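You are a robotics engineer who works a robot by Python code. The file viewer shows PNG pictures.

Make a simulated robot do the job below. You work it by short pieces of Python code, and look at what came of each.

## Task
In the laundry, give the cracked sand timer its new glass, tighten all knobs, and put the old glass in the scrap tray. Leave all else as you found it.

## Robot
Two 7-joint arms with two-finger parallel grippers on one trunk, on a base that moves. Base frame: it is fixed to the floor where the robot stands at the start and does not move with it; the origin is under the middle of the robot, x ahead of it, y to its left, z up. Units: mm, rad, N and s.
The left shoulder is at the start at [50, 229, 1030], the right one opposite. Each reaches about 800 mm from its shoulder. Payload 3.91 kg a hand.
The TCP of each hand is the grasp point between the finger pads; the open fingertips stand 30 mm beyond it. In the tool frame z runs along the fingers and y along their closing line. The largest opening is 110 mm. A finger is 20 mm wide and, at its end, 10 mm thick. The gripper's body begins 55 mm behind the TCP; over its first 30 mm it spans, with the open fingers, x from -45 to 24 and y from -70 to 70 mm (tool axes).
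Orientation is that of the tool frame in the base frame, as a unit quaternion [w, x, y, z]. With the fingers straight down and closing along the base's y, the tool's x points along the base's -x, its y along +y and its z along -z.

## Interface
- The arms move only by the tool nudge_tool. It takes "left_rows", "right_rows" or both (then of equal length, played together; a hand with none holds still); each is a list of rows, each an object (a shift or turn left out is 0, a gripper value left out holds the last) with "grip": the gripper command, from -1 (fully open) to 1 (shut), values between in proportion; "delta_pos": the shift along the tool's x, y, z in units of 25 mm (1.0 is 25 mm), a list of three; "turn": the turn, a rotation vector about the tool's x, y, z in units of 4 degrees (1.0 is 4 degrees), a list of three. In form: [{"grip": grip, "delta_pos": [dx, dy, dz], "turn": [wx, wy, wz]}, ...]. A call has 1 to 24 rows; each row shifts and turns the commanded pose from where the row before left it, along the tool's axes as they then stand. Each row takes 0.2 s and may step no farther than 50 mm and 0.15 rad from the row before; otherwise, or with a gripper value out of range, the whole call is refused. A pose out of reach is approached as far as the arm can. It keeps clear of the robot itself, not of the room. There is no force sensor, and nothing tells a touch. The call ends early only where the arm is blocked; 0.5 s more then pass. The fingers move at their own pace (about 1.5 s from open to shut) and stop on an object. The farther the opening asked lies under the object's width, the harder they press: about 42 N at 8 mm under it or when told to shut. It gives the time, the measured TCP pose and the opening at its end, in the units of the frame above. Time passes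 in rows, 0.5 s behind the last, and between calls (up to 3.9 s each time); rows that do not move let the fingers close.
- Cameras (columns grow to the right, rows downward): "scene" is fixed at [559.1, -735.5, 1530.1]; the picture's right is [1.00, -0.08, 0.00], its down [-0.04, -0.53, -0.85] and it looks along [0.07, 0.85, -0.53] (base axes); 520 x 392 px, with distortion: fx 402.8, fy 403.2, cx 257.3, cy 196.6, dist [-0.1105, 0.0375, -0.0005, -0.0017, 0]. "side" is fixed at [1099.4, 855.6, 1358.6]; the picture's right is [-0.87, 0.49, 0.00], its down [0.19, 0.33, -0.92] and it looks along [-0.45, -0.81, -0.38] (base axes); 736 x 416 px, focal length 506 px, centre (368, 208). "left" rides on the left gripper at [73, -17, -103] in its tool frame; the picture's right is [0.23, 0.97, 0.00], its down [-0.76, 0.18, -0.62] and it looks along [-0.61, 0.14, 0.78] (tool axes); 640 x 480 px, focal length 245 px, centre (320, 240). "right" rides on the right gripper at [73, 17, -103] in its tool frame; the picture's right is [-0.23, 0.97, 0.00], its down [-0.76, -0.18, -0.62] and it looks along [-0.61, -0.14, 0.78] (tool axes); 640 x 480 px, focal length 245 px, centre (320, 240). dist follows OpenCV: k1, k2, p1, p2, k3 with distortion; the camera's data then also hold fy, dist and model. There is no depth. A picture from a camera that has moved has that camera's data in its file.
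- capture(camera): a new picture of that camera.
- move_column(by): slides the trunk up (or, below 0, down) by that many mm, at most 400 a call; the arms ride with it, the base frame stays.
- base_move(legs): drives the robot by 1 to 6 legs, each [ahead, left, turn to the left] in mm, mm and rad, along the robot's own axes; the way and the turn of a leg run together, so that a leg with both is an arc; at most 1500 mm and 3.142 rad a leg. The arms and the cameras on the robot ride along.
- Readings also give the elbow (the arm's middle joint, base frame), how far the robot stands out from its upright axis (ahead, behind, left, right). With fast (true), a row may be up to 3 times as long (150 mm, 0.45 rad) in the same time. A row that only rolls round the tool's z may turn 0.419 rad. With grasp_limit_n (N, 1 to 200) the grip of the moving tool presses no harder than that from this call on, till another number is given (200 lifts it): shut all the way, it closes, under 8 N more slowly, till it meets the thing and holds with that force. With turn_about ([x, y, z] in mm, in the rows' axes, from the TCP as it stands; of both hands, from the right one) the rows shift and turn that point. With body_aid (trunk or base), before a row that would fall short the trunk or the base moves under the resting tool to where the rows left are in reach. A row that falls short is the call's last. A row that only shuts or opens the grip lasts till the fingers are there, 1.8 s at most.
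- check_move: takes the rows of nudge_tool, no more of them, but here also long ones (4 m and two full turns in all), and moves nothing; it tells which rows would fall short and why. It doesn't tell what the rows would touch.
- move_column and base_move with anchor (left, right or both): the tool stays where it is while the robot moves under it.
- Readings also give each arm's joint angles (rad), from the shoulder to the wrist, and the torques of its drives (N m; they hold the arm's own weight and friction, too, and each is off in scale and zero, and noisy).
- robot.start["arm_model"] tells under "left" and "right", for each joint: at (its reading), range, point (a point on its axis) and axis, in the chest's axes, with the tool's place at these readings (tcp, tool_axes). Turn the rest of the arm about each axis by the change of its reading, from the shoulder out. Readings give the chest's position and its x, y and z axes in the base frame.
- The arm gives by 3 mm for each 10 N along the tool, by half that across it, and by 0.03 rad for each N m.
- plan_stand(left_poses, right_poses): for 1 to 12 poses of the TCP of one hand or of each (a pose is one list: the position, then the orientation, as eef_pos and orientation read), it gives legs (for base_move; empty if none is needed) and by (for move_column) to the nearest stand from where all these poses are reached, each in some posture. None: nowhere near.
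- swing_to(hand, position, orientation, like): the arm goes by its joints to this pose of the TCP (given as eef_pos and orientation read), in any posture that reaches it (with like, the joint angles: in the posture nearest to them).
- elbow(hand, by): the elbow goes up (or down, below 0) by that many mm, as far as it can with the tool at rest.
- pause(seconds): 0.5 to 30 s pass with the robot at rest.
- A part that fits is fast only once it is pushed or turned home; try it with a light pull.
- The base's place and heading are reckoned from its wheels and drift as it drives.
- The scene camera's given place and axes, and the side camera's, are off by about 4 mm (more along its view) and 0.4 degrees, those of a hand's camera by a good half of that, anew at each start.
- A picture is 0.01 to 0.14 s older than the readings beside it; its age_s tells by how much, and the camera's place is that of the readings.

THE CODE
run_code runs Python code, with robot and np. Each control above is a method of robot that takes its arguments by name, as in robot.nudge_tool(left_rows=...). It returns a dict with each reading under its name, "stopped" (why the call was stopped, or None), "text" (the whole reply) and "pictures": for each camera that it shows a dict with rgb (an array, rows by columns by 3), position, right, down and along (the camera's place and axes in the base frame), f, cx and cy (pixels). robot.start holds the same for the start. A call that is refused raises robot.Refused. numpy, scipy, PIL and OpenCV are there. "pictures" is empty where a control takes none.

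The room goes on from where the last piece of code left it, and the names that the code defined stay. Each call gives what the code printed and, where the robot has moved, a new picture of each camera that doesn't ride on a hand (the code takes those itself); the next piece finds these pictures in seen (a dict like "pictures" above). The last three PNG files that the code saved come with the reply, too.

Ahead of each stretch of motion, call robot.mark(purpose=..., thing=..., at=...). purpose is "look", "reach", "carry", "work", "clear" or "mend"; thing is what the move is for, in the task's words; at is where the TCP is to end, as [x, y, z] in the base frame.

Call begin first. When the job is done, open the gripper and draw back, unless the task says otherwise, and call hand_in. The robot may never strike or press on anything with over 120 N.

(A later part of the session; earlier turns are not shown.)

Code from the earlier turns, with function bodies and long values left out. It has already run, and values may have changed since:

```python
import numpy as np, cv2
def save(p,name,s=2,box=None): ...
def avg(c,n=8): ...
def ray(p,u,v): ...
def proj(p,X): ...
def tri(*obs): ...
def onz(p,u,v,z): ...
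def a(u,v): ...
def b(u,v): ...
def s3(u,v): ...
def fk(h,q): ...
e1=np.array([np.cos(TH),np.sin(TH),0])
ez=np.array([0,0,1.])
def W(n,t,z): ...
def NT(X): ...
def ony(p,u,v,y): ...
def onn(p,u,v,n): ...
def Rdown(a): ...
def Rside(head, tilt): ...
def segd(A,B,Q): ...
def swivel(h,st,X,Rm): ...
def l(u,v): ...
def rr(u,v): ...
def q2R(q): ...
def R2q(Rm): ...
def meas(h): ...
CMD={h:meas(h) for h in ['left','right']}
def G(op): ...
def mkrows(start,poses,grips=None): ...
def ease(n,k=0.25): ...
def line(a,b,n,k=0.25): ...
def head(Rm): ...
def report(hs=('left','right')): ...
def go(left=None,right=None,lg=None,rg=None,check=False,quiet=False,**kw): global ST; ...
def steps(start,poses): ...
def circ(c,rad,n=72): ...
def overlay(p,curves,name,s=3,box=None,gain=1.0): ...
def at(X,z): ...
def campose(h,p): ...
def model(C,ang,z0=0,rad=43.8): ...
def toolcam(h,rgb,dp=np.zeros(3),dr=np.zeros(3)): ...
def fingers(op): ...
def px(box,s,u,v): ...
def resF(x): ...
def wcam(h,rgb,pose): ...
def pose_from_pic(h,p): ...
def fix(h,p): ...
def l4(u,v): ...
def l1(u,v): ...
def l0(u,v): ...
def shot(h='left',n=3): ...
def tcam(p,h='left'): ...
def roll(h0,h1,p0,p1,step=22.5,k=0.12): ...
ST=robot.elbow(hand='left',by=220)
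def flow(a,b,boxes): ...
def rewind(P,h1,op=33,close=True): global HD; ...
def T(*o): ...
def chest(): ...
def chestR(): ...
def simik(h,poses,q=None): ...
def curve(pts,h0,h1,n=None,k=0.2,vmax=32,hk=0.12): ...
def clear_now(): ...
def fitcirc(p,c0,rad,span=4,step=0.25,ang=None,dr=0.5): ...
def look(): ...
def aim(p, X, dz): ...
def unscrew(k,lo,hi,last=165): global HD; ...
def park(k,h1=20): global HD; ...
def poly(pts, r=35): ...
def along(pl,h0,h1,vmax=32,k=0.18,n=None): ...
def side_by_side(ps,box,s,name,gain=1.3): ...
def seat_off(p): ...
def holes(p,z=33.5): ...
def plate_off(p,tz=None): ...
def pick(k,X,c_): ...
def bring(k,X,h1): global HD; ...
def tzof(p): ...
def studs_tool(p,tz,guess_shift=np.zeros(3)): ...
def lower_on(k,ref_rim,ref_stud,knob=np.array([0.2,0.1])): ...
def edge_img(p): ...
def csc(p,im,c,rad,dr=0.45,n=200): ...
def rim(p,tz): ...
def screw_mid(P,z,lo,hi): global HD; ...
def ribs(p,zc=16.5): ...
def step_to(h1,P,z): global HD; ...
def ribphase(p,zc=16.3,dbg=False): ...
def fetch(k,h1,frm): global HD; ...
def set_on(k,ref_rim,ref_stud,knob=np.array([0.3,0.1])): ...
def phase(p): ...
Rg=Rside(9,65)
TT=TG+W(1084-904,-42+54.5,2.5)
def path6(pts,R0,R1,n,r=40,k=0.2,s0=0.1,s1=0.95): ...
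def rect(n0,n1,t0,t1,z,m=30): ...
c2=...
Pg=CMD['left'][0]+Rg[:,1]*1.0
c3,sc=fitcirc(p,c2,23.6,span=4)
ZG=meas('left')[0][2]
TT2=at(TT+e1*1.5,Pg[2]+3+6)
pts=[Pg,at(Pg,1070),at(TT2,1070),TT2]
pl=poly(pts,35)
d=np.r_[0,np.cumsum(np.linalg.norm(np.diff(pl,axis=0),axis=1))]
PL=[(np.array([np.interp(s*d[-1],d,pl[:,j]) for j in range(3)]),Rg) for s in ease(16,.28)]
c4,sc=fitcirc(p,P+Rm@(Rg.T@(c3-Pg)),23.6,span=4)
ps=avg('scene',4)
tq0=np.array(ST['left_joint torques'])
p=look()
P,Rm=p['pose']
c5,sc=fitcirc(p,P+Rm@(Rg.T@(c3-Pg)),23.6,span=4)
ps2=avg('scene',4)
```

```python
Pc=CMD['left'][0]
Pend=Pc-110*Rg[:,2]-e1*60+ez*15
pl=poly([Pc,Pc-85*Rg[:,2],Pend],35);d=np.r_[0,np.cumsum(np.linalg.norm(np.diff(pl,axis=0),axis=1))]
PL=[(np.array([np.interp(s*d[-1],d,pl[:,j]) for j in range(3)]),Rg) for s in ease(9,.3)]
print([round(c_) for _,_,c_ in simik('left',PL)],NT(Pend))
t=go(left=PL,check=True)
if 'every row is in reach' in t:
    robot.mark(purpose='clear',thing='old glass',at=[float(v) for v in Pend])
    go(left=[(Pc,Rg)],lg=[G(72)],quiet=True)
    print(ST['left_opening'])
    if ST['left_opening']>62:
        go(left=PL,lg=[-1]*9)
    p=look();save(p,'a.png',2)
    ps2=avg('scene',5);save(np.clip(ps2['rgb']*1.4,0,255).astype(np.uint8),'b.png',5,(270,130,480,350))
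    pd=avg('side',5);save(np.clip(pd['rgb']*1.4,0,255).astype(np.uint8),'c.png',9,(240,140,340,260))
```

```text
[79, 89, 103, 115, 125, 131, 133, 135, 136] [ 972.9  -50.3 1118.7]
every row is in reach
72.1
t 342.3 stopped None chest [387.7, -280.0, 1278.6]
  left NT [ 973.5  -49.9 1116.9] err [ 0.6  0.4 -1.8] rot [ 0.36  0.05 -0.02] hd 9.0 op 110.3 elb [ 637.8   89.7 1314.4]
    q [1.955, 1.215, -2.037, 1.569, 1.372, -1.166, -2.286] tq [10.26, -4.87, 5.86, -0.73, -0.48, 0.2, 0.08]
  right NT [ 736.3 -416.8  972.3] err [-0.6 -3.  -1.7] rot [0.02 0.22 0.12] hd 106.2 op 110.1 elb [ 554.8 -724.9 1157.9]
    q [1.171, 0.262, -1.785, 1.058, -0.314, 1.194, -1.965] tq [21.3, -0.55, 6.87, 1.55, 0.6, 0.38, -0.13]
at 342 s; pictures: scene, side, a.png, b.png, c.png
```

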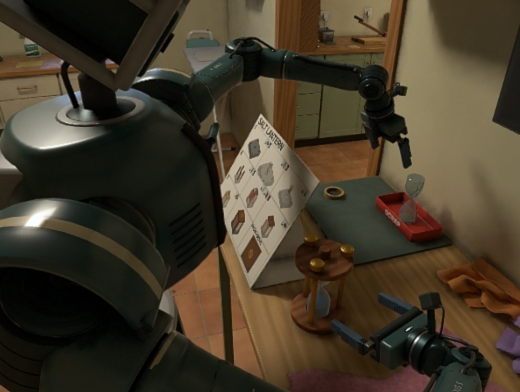

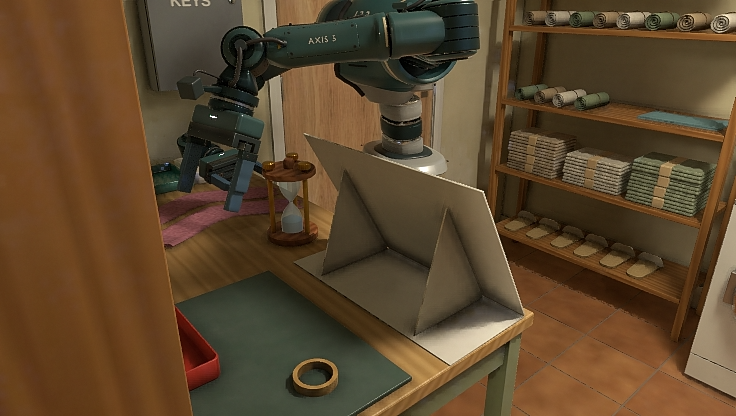

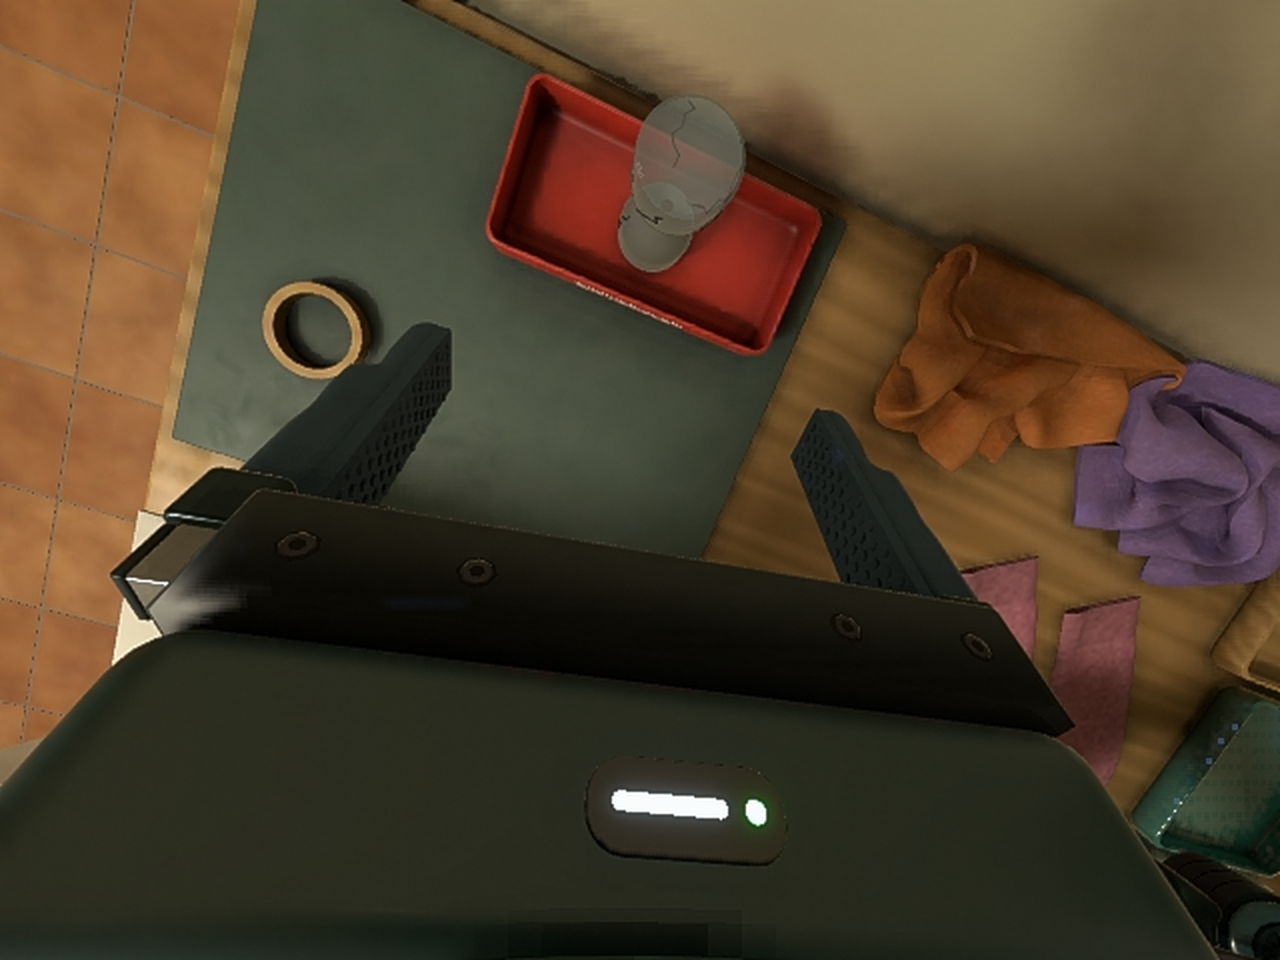

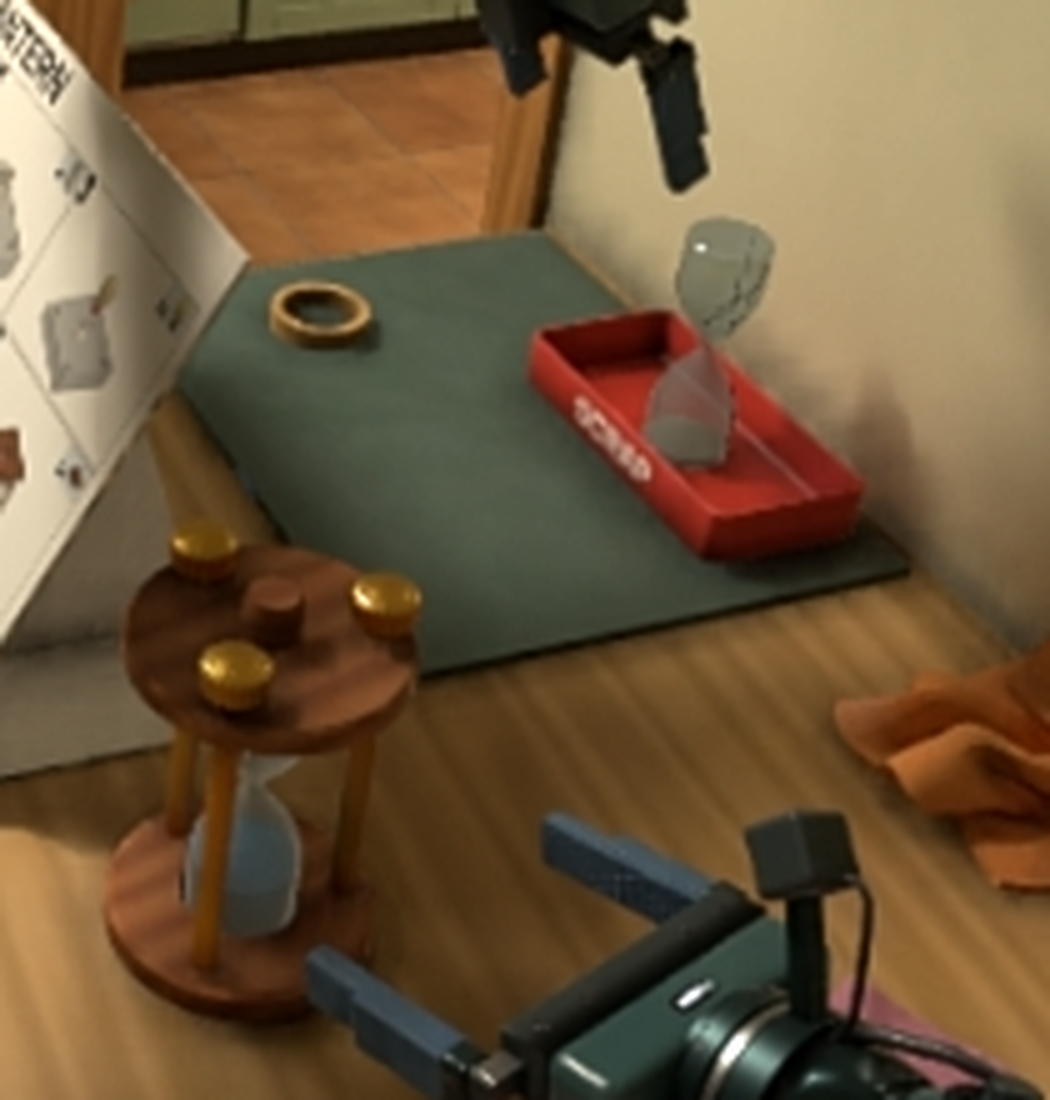

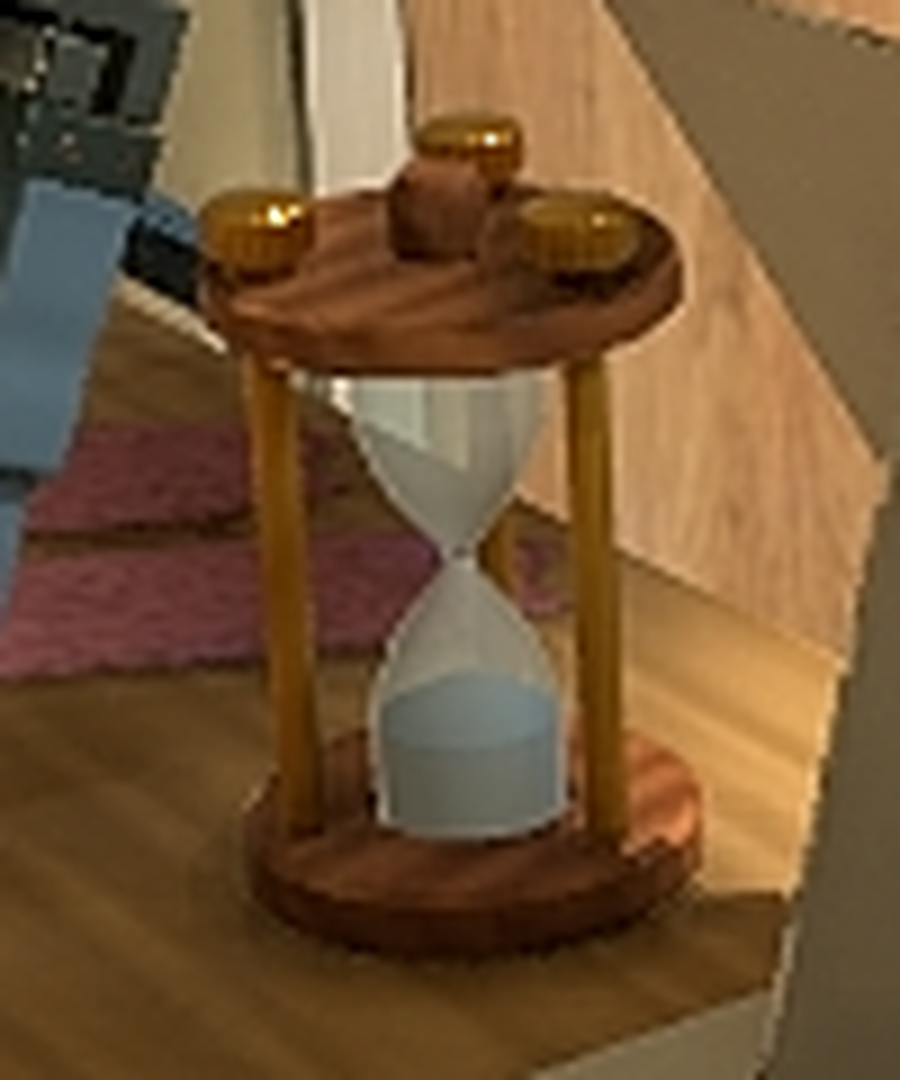

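```python
s0=robot.start['pictures']
a=np.concatenate([s0['scene']['rgb'],ps2['rgb'].astype(np.uint8)],1);save(a,'a.png',1.6)
b=np.concatenate([s0['side']['rgb'],pd['rgb'].astype(np.uint8)],0);save(b,'b.png',1.4)
pr_=avg('right',3);save(np.clip(pr_['rgb']*1.3,0,255).astype(np.uint8),'c.png',2)
```

```text
at 342 s; pictures: a.png, b.png, c.png
```

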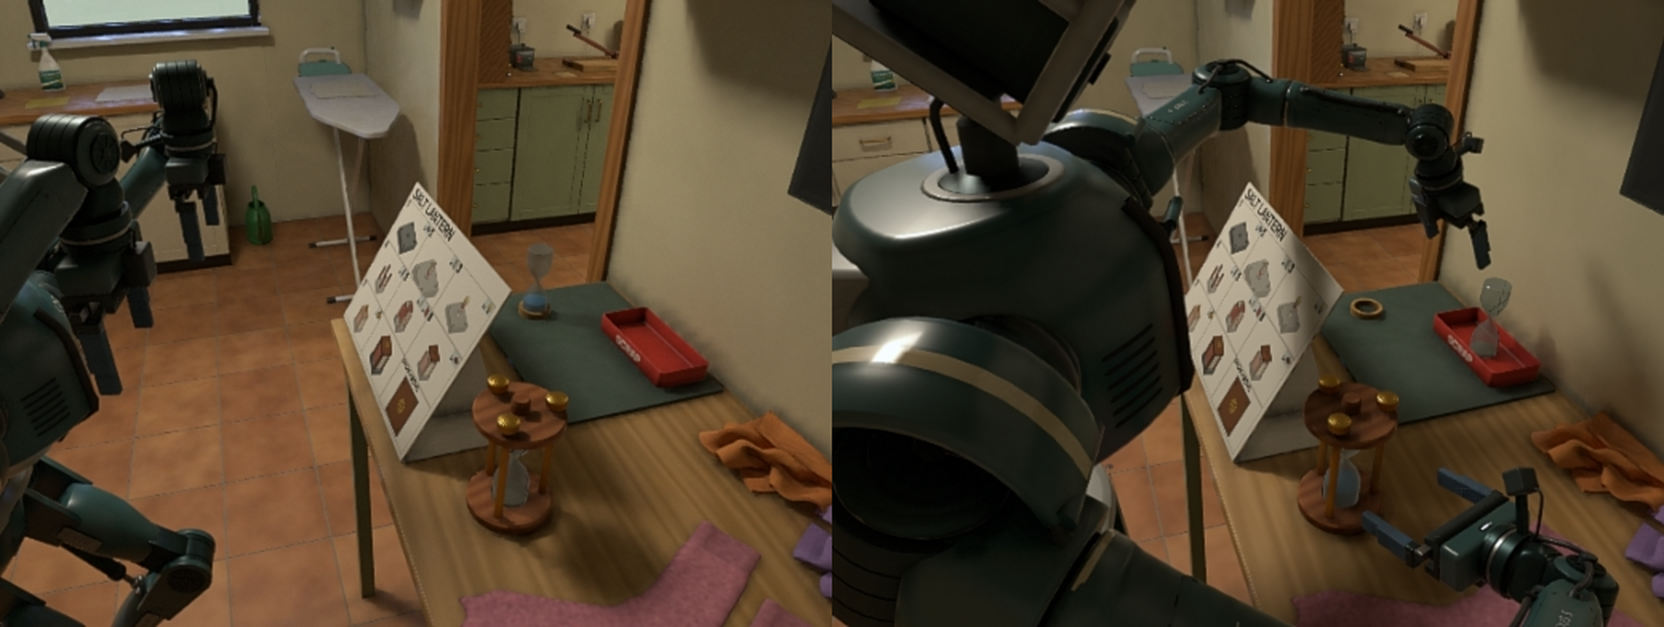

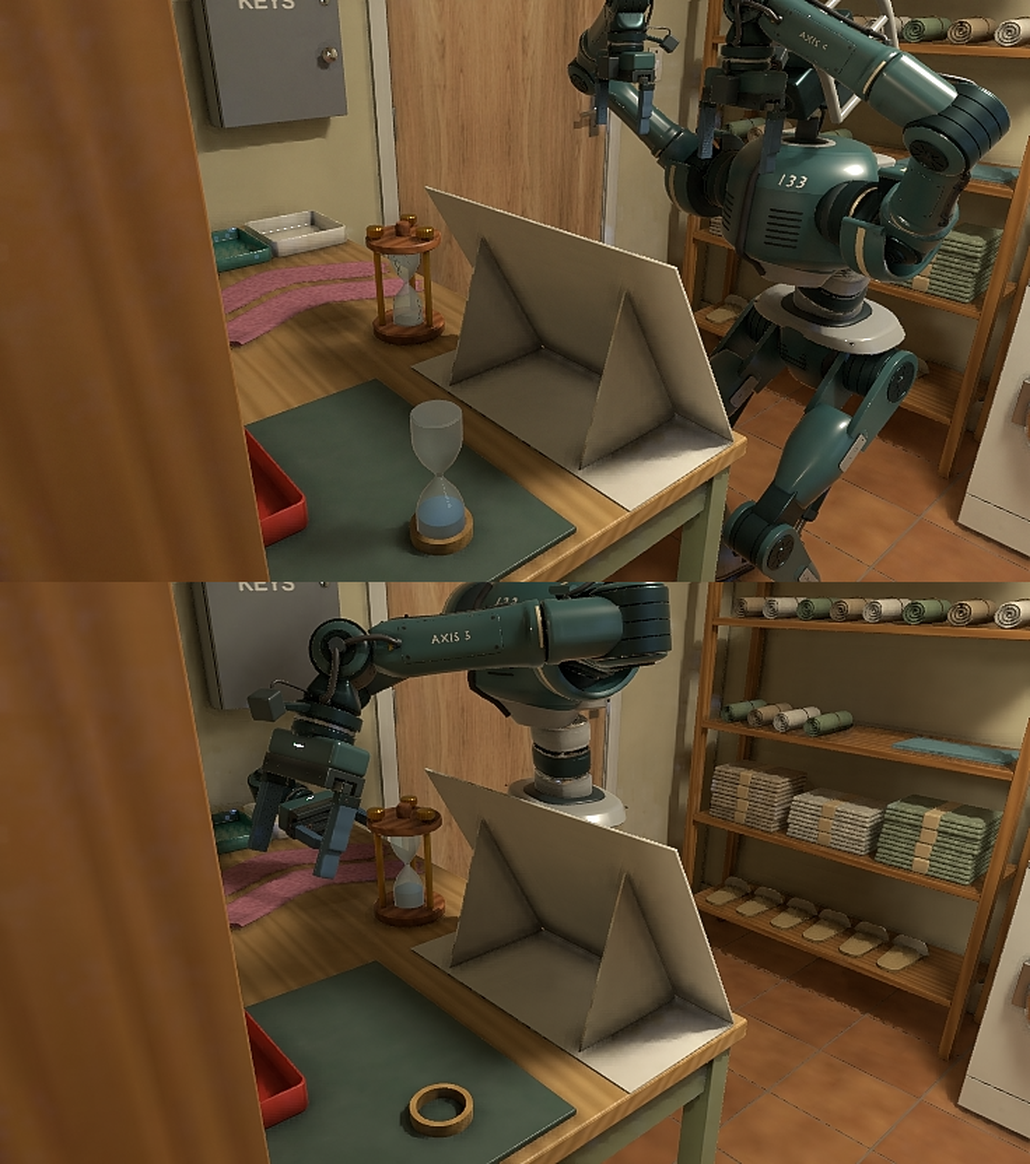

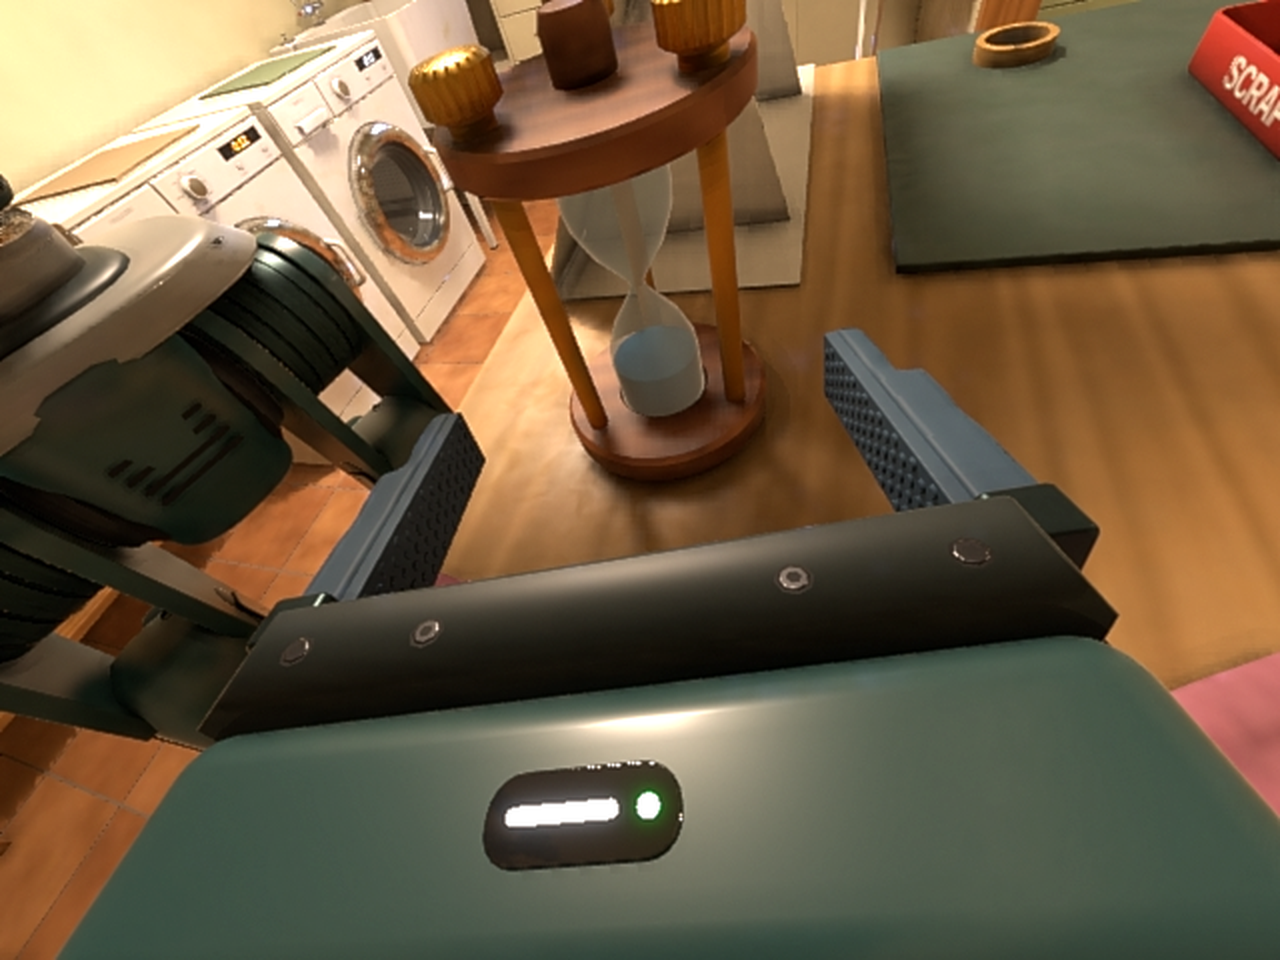

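Request:
hand_in()

```text
Handed in.
```

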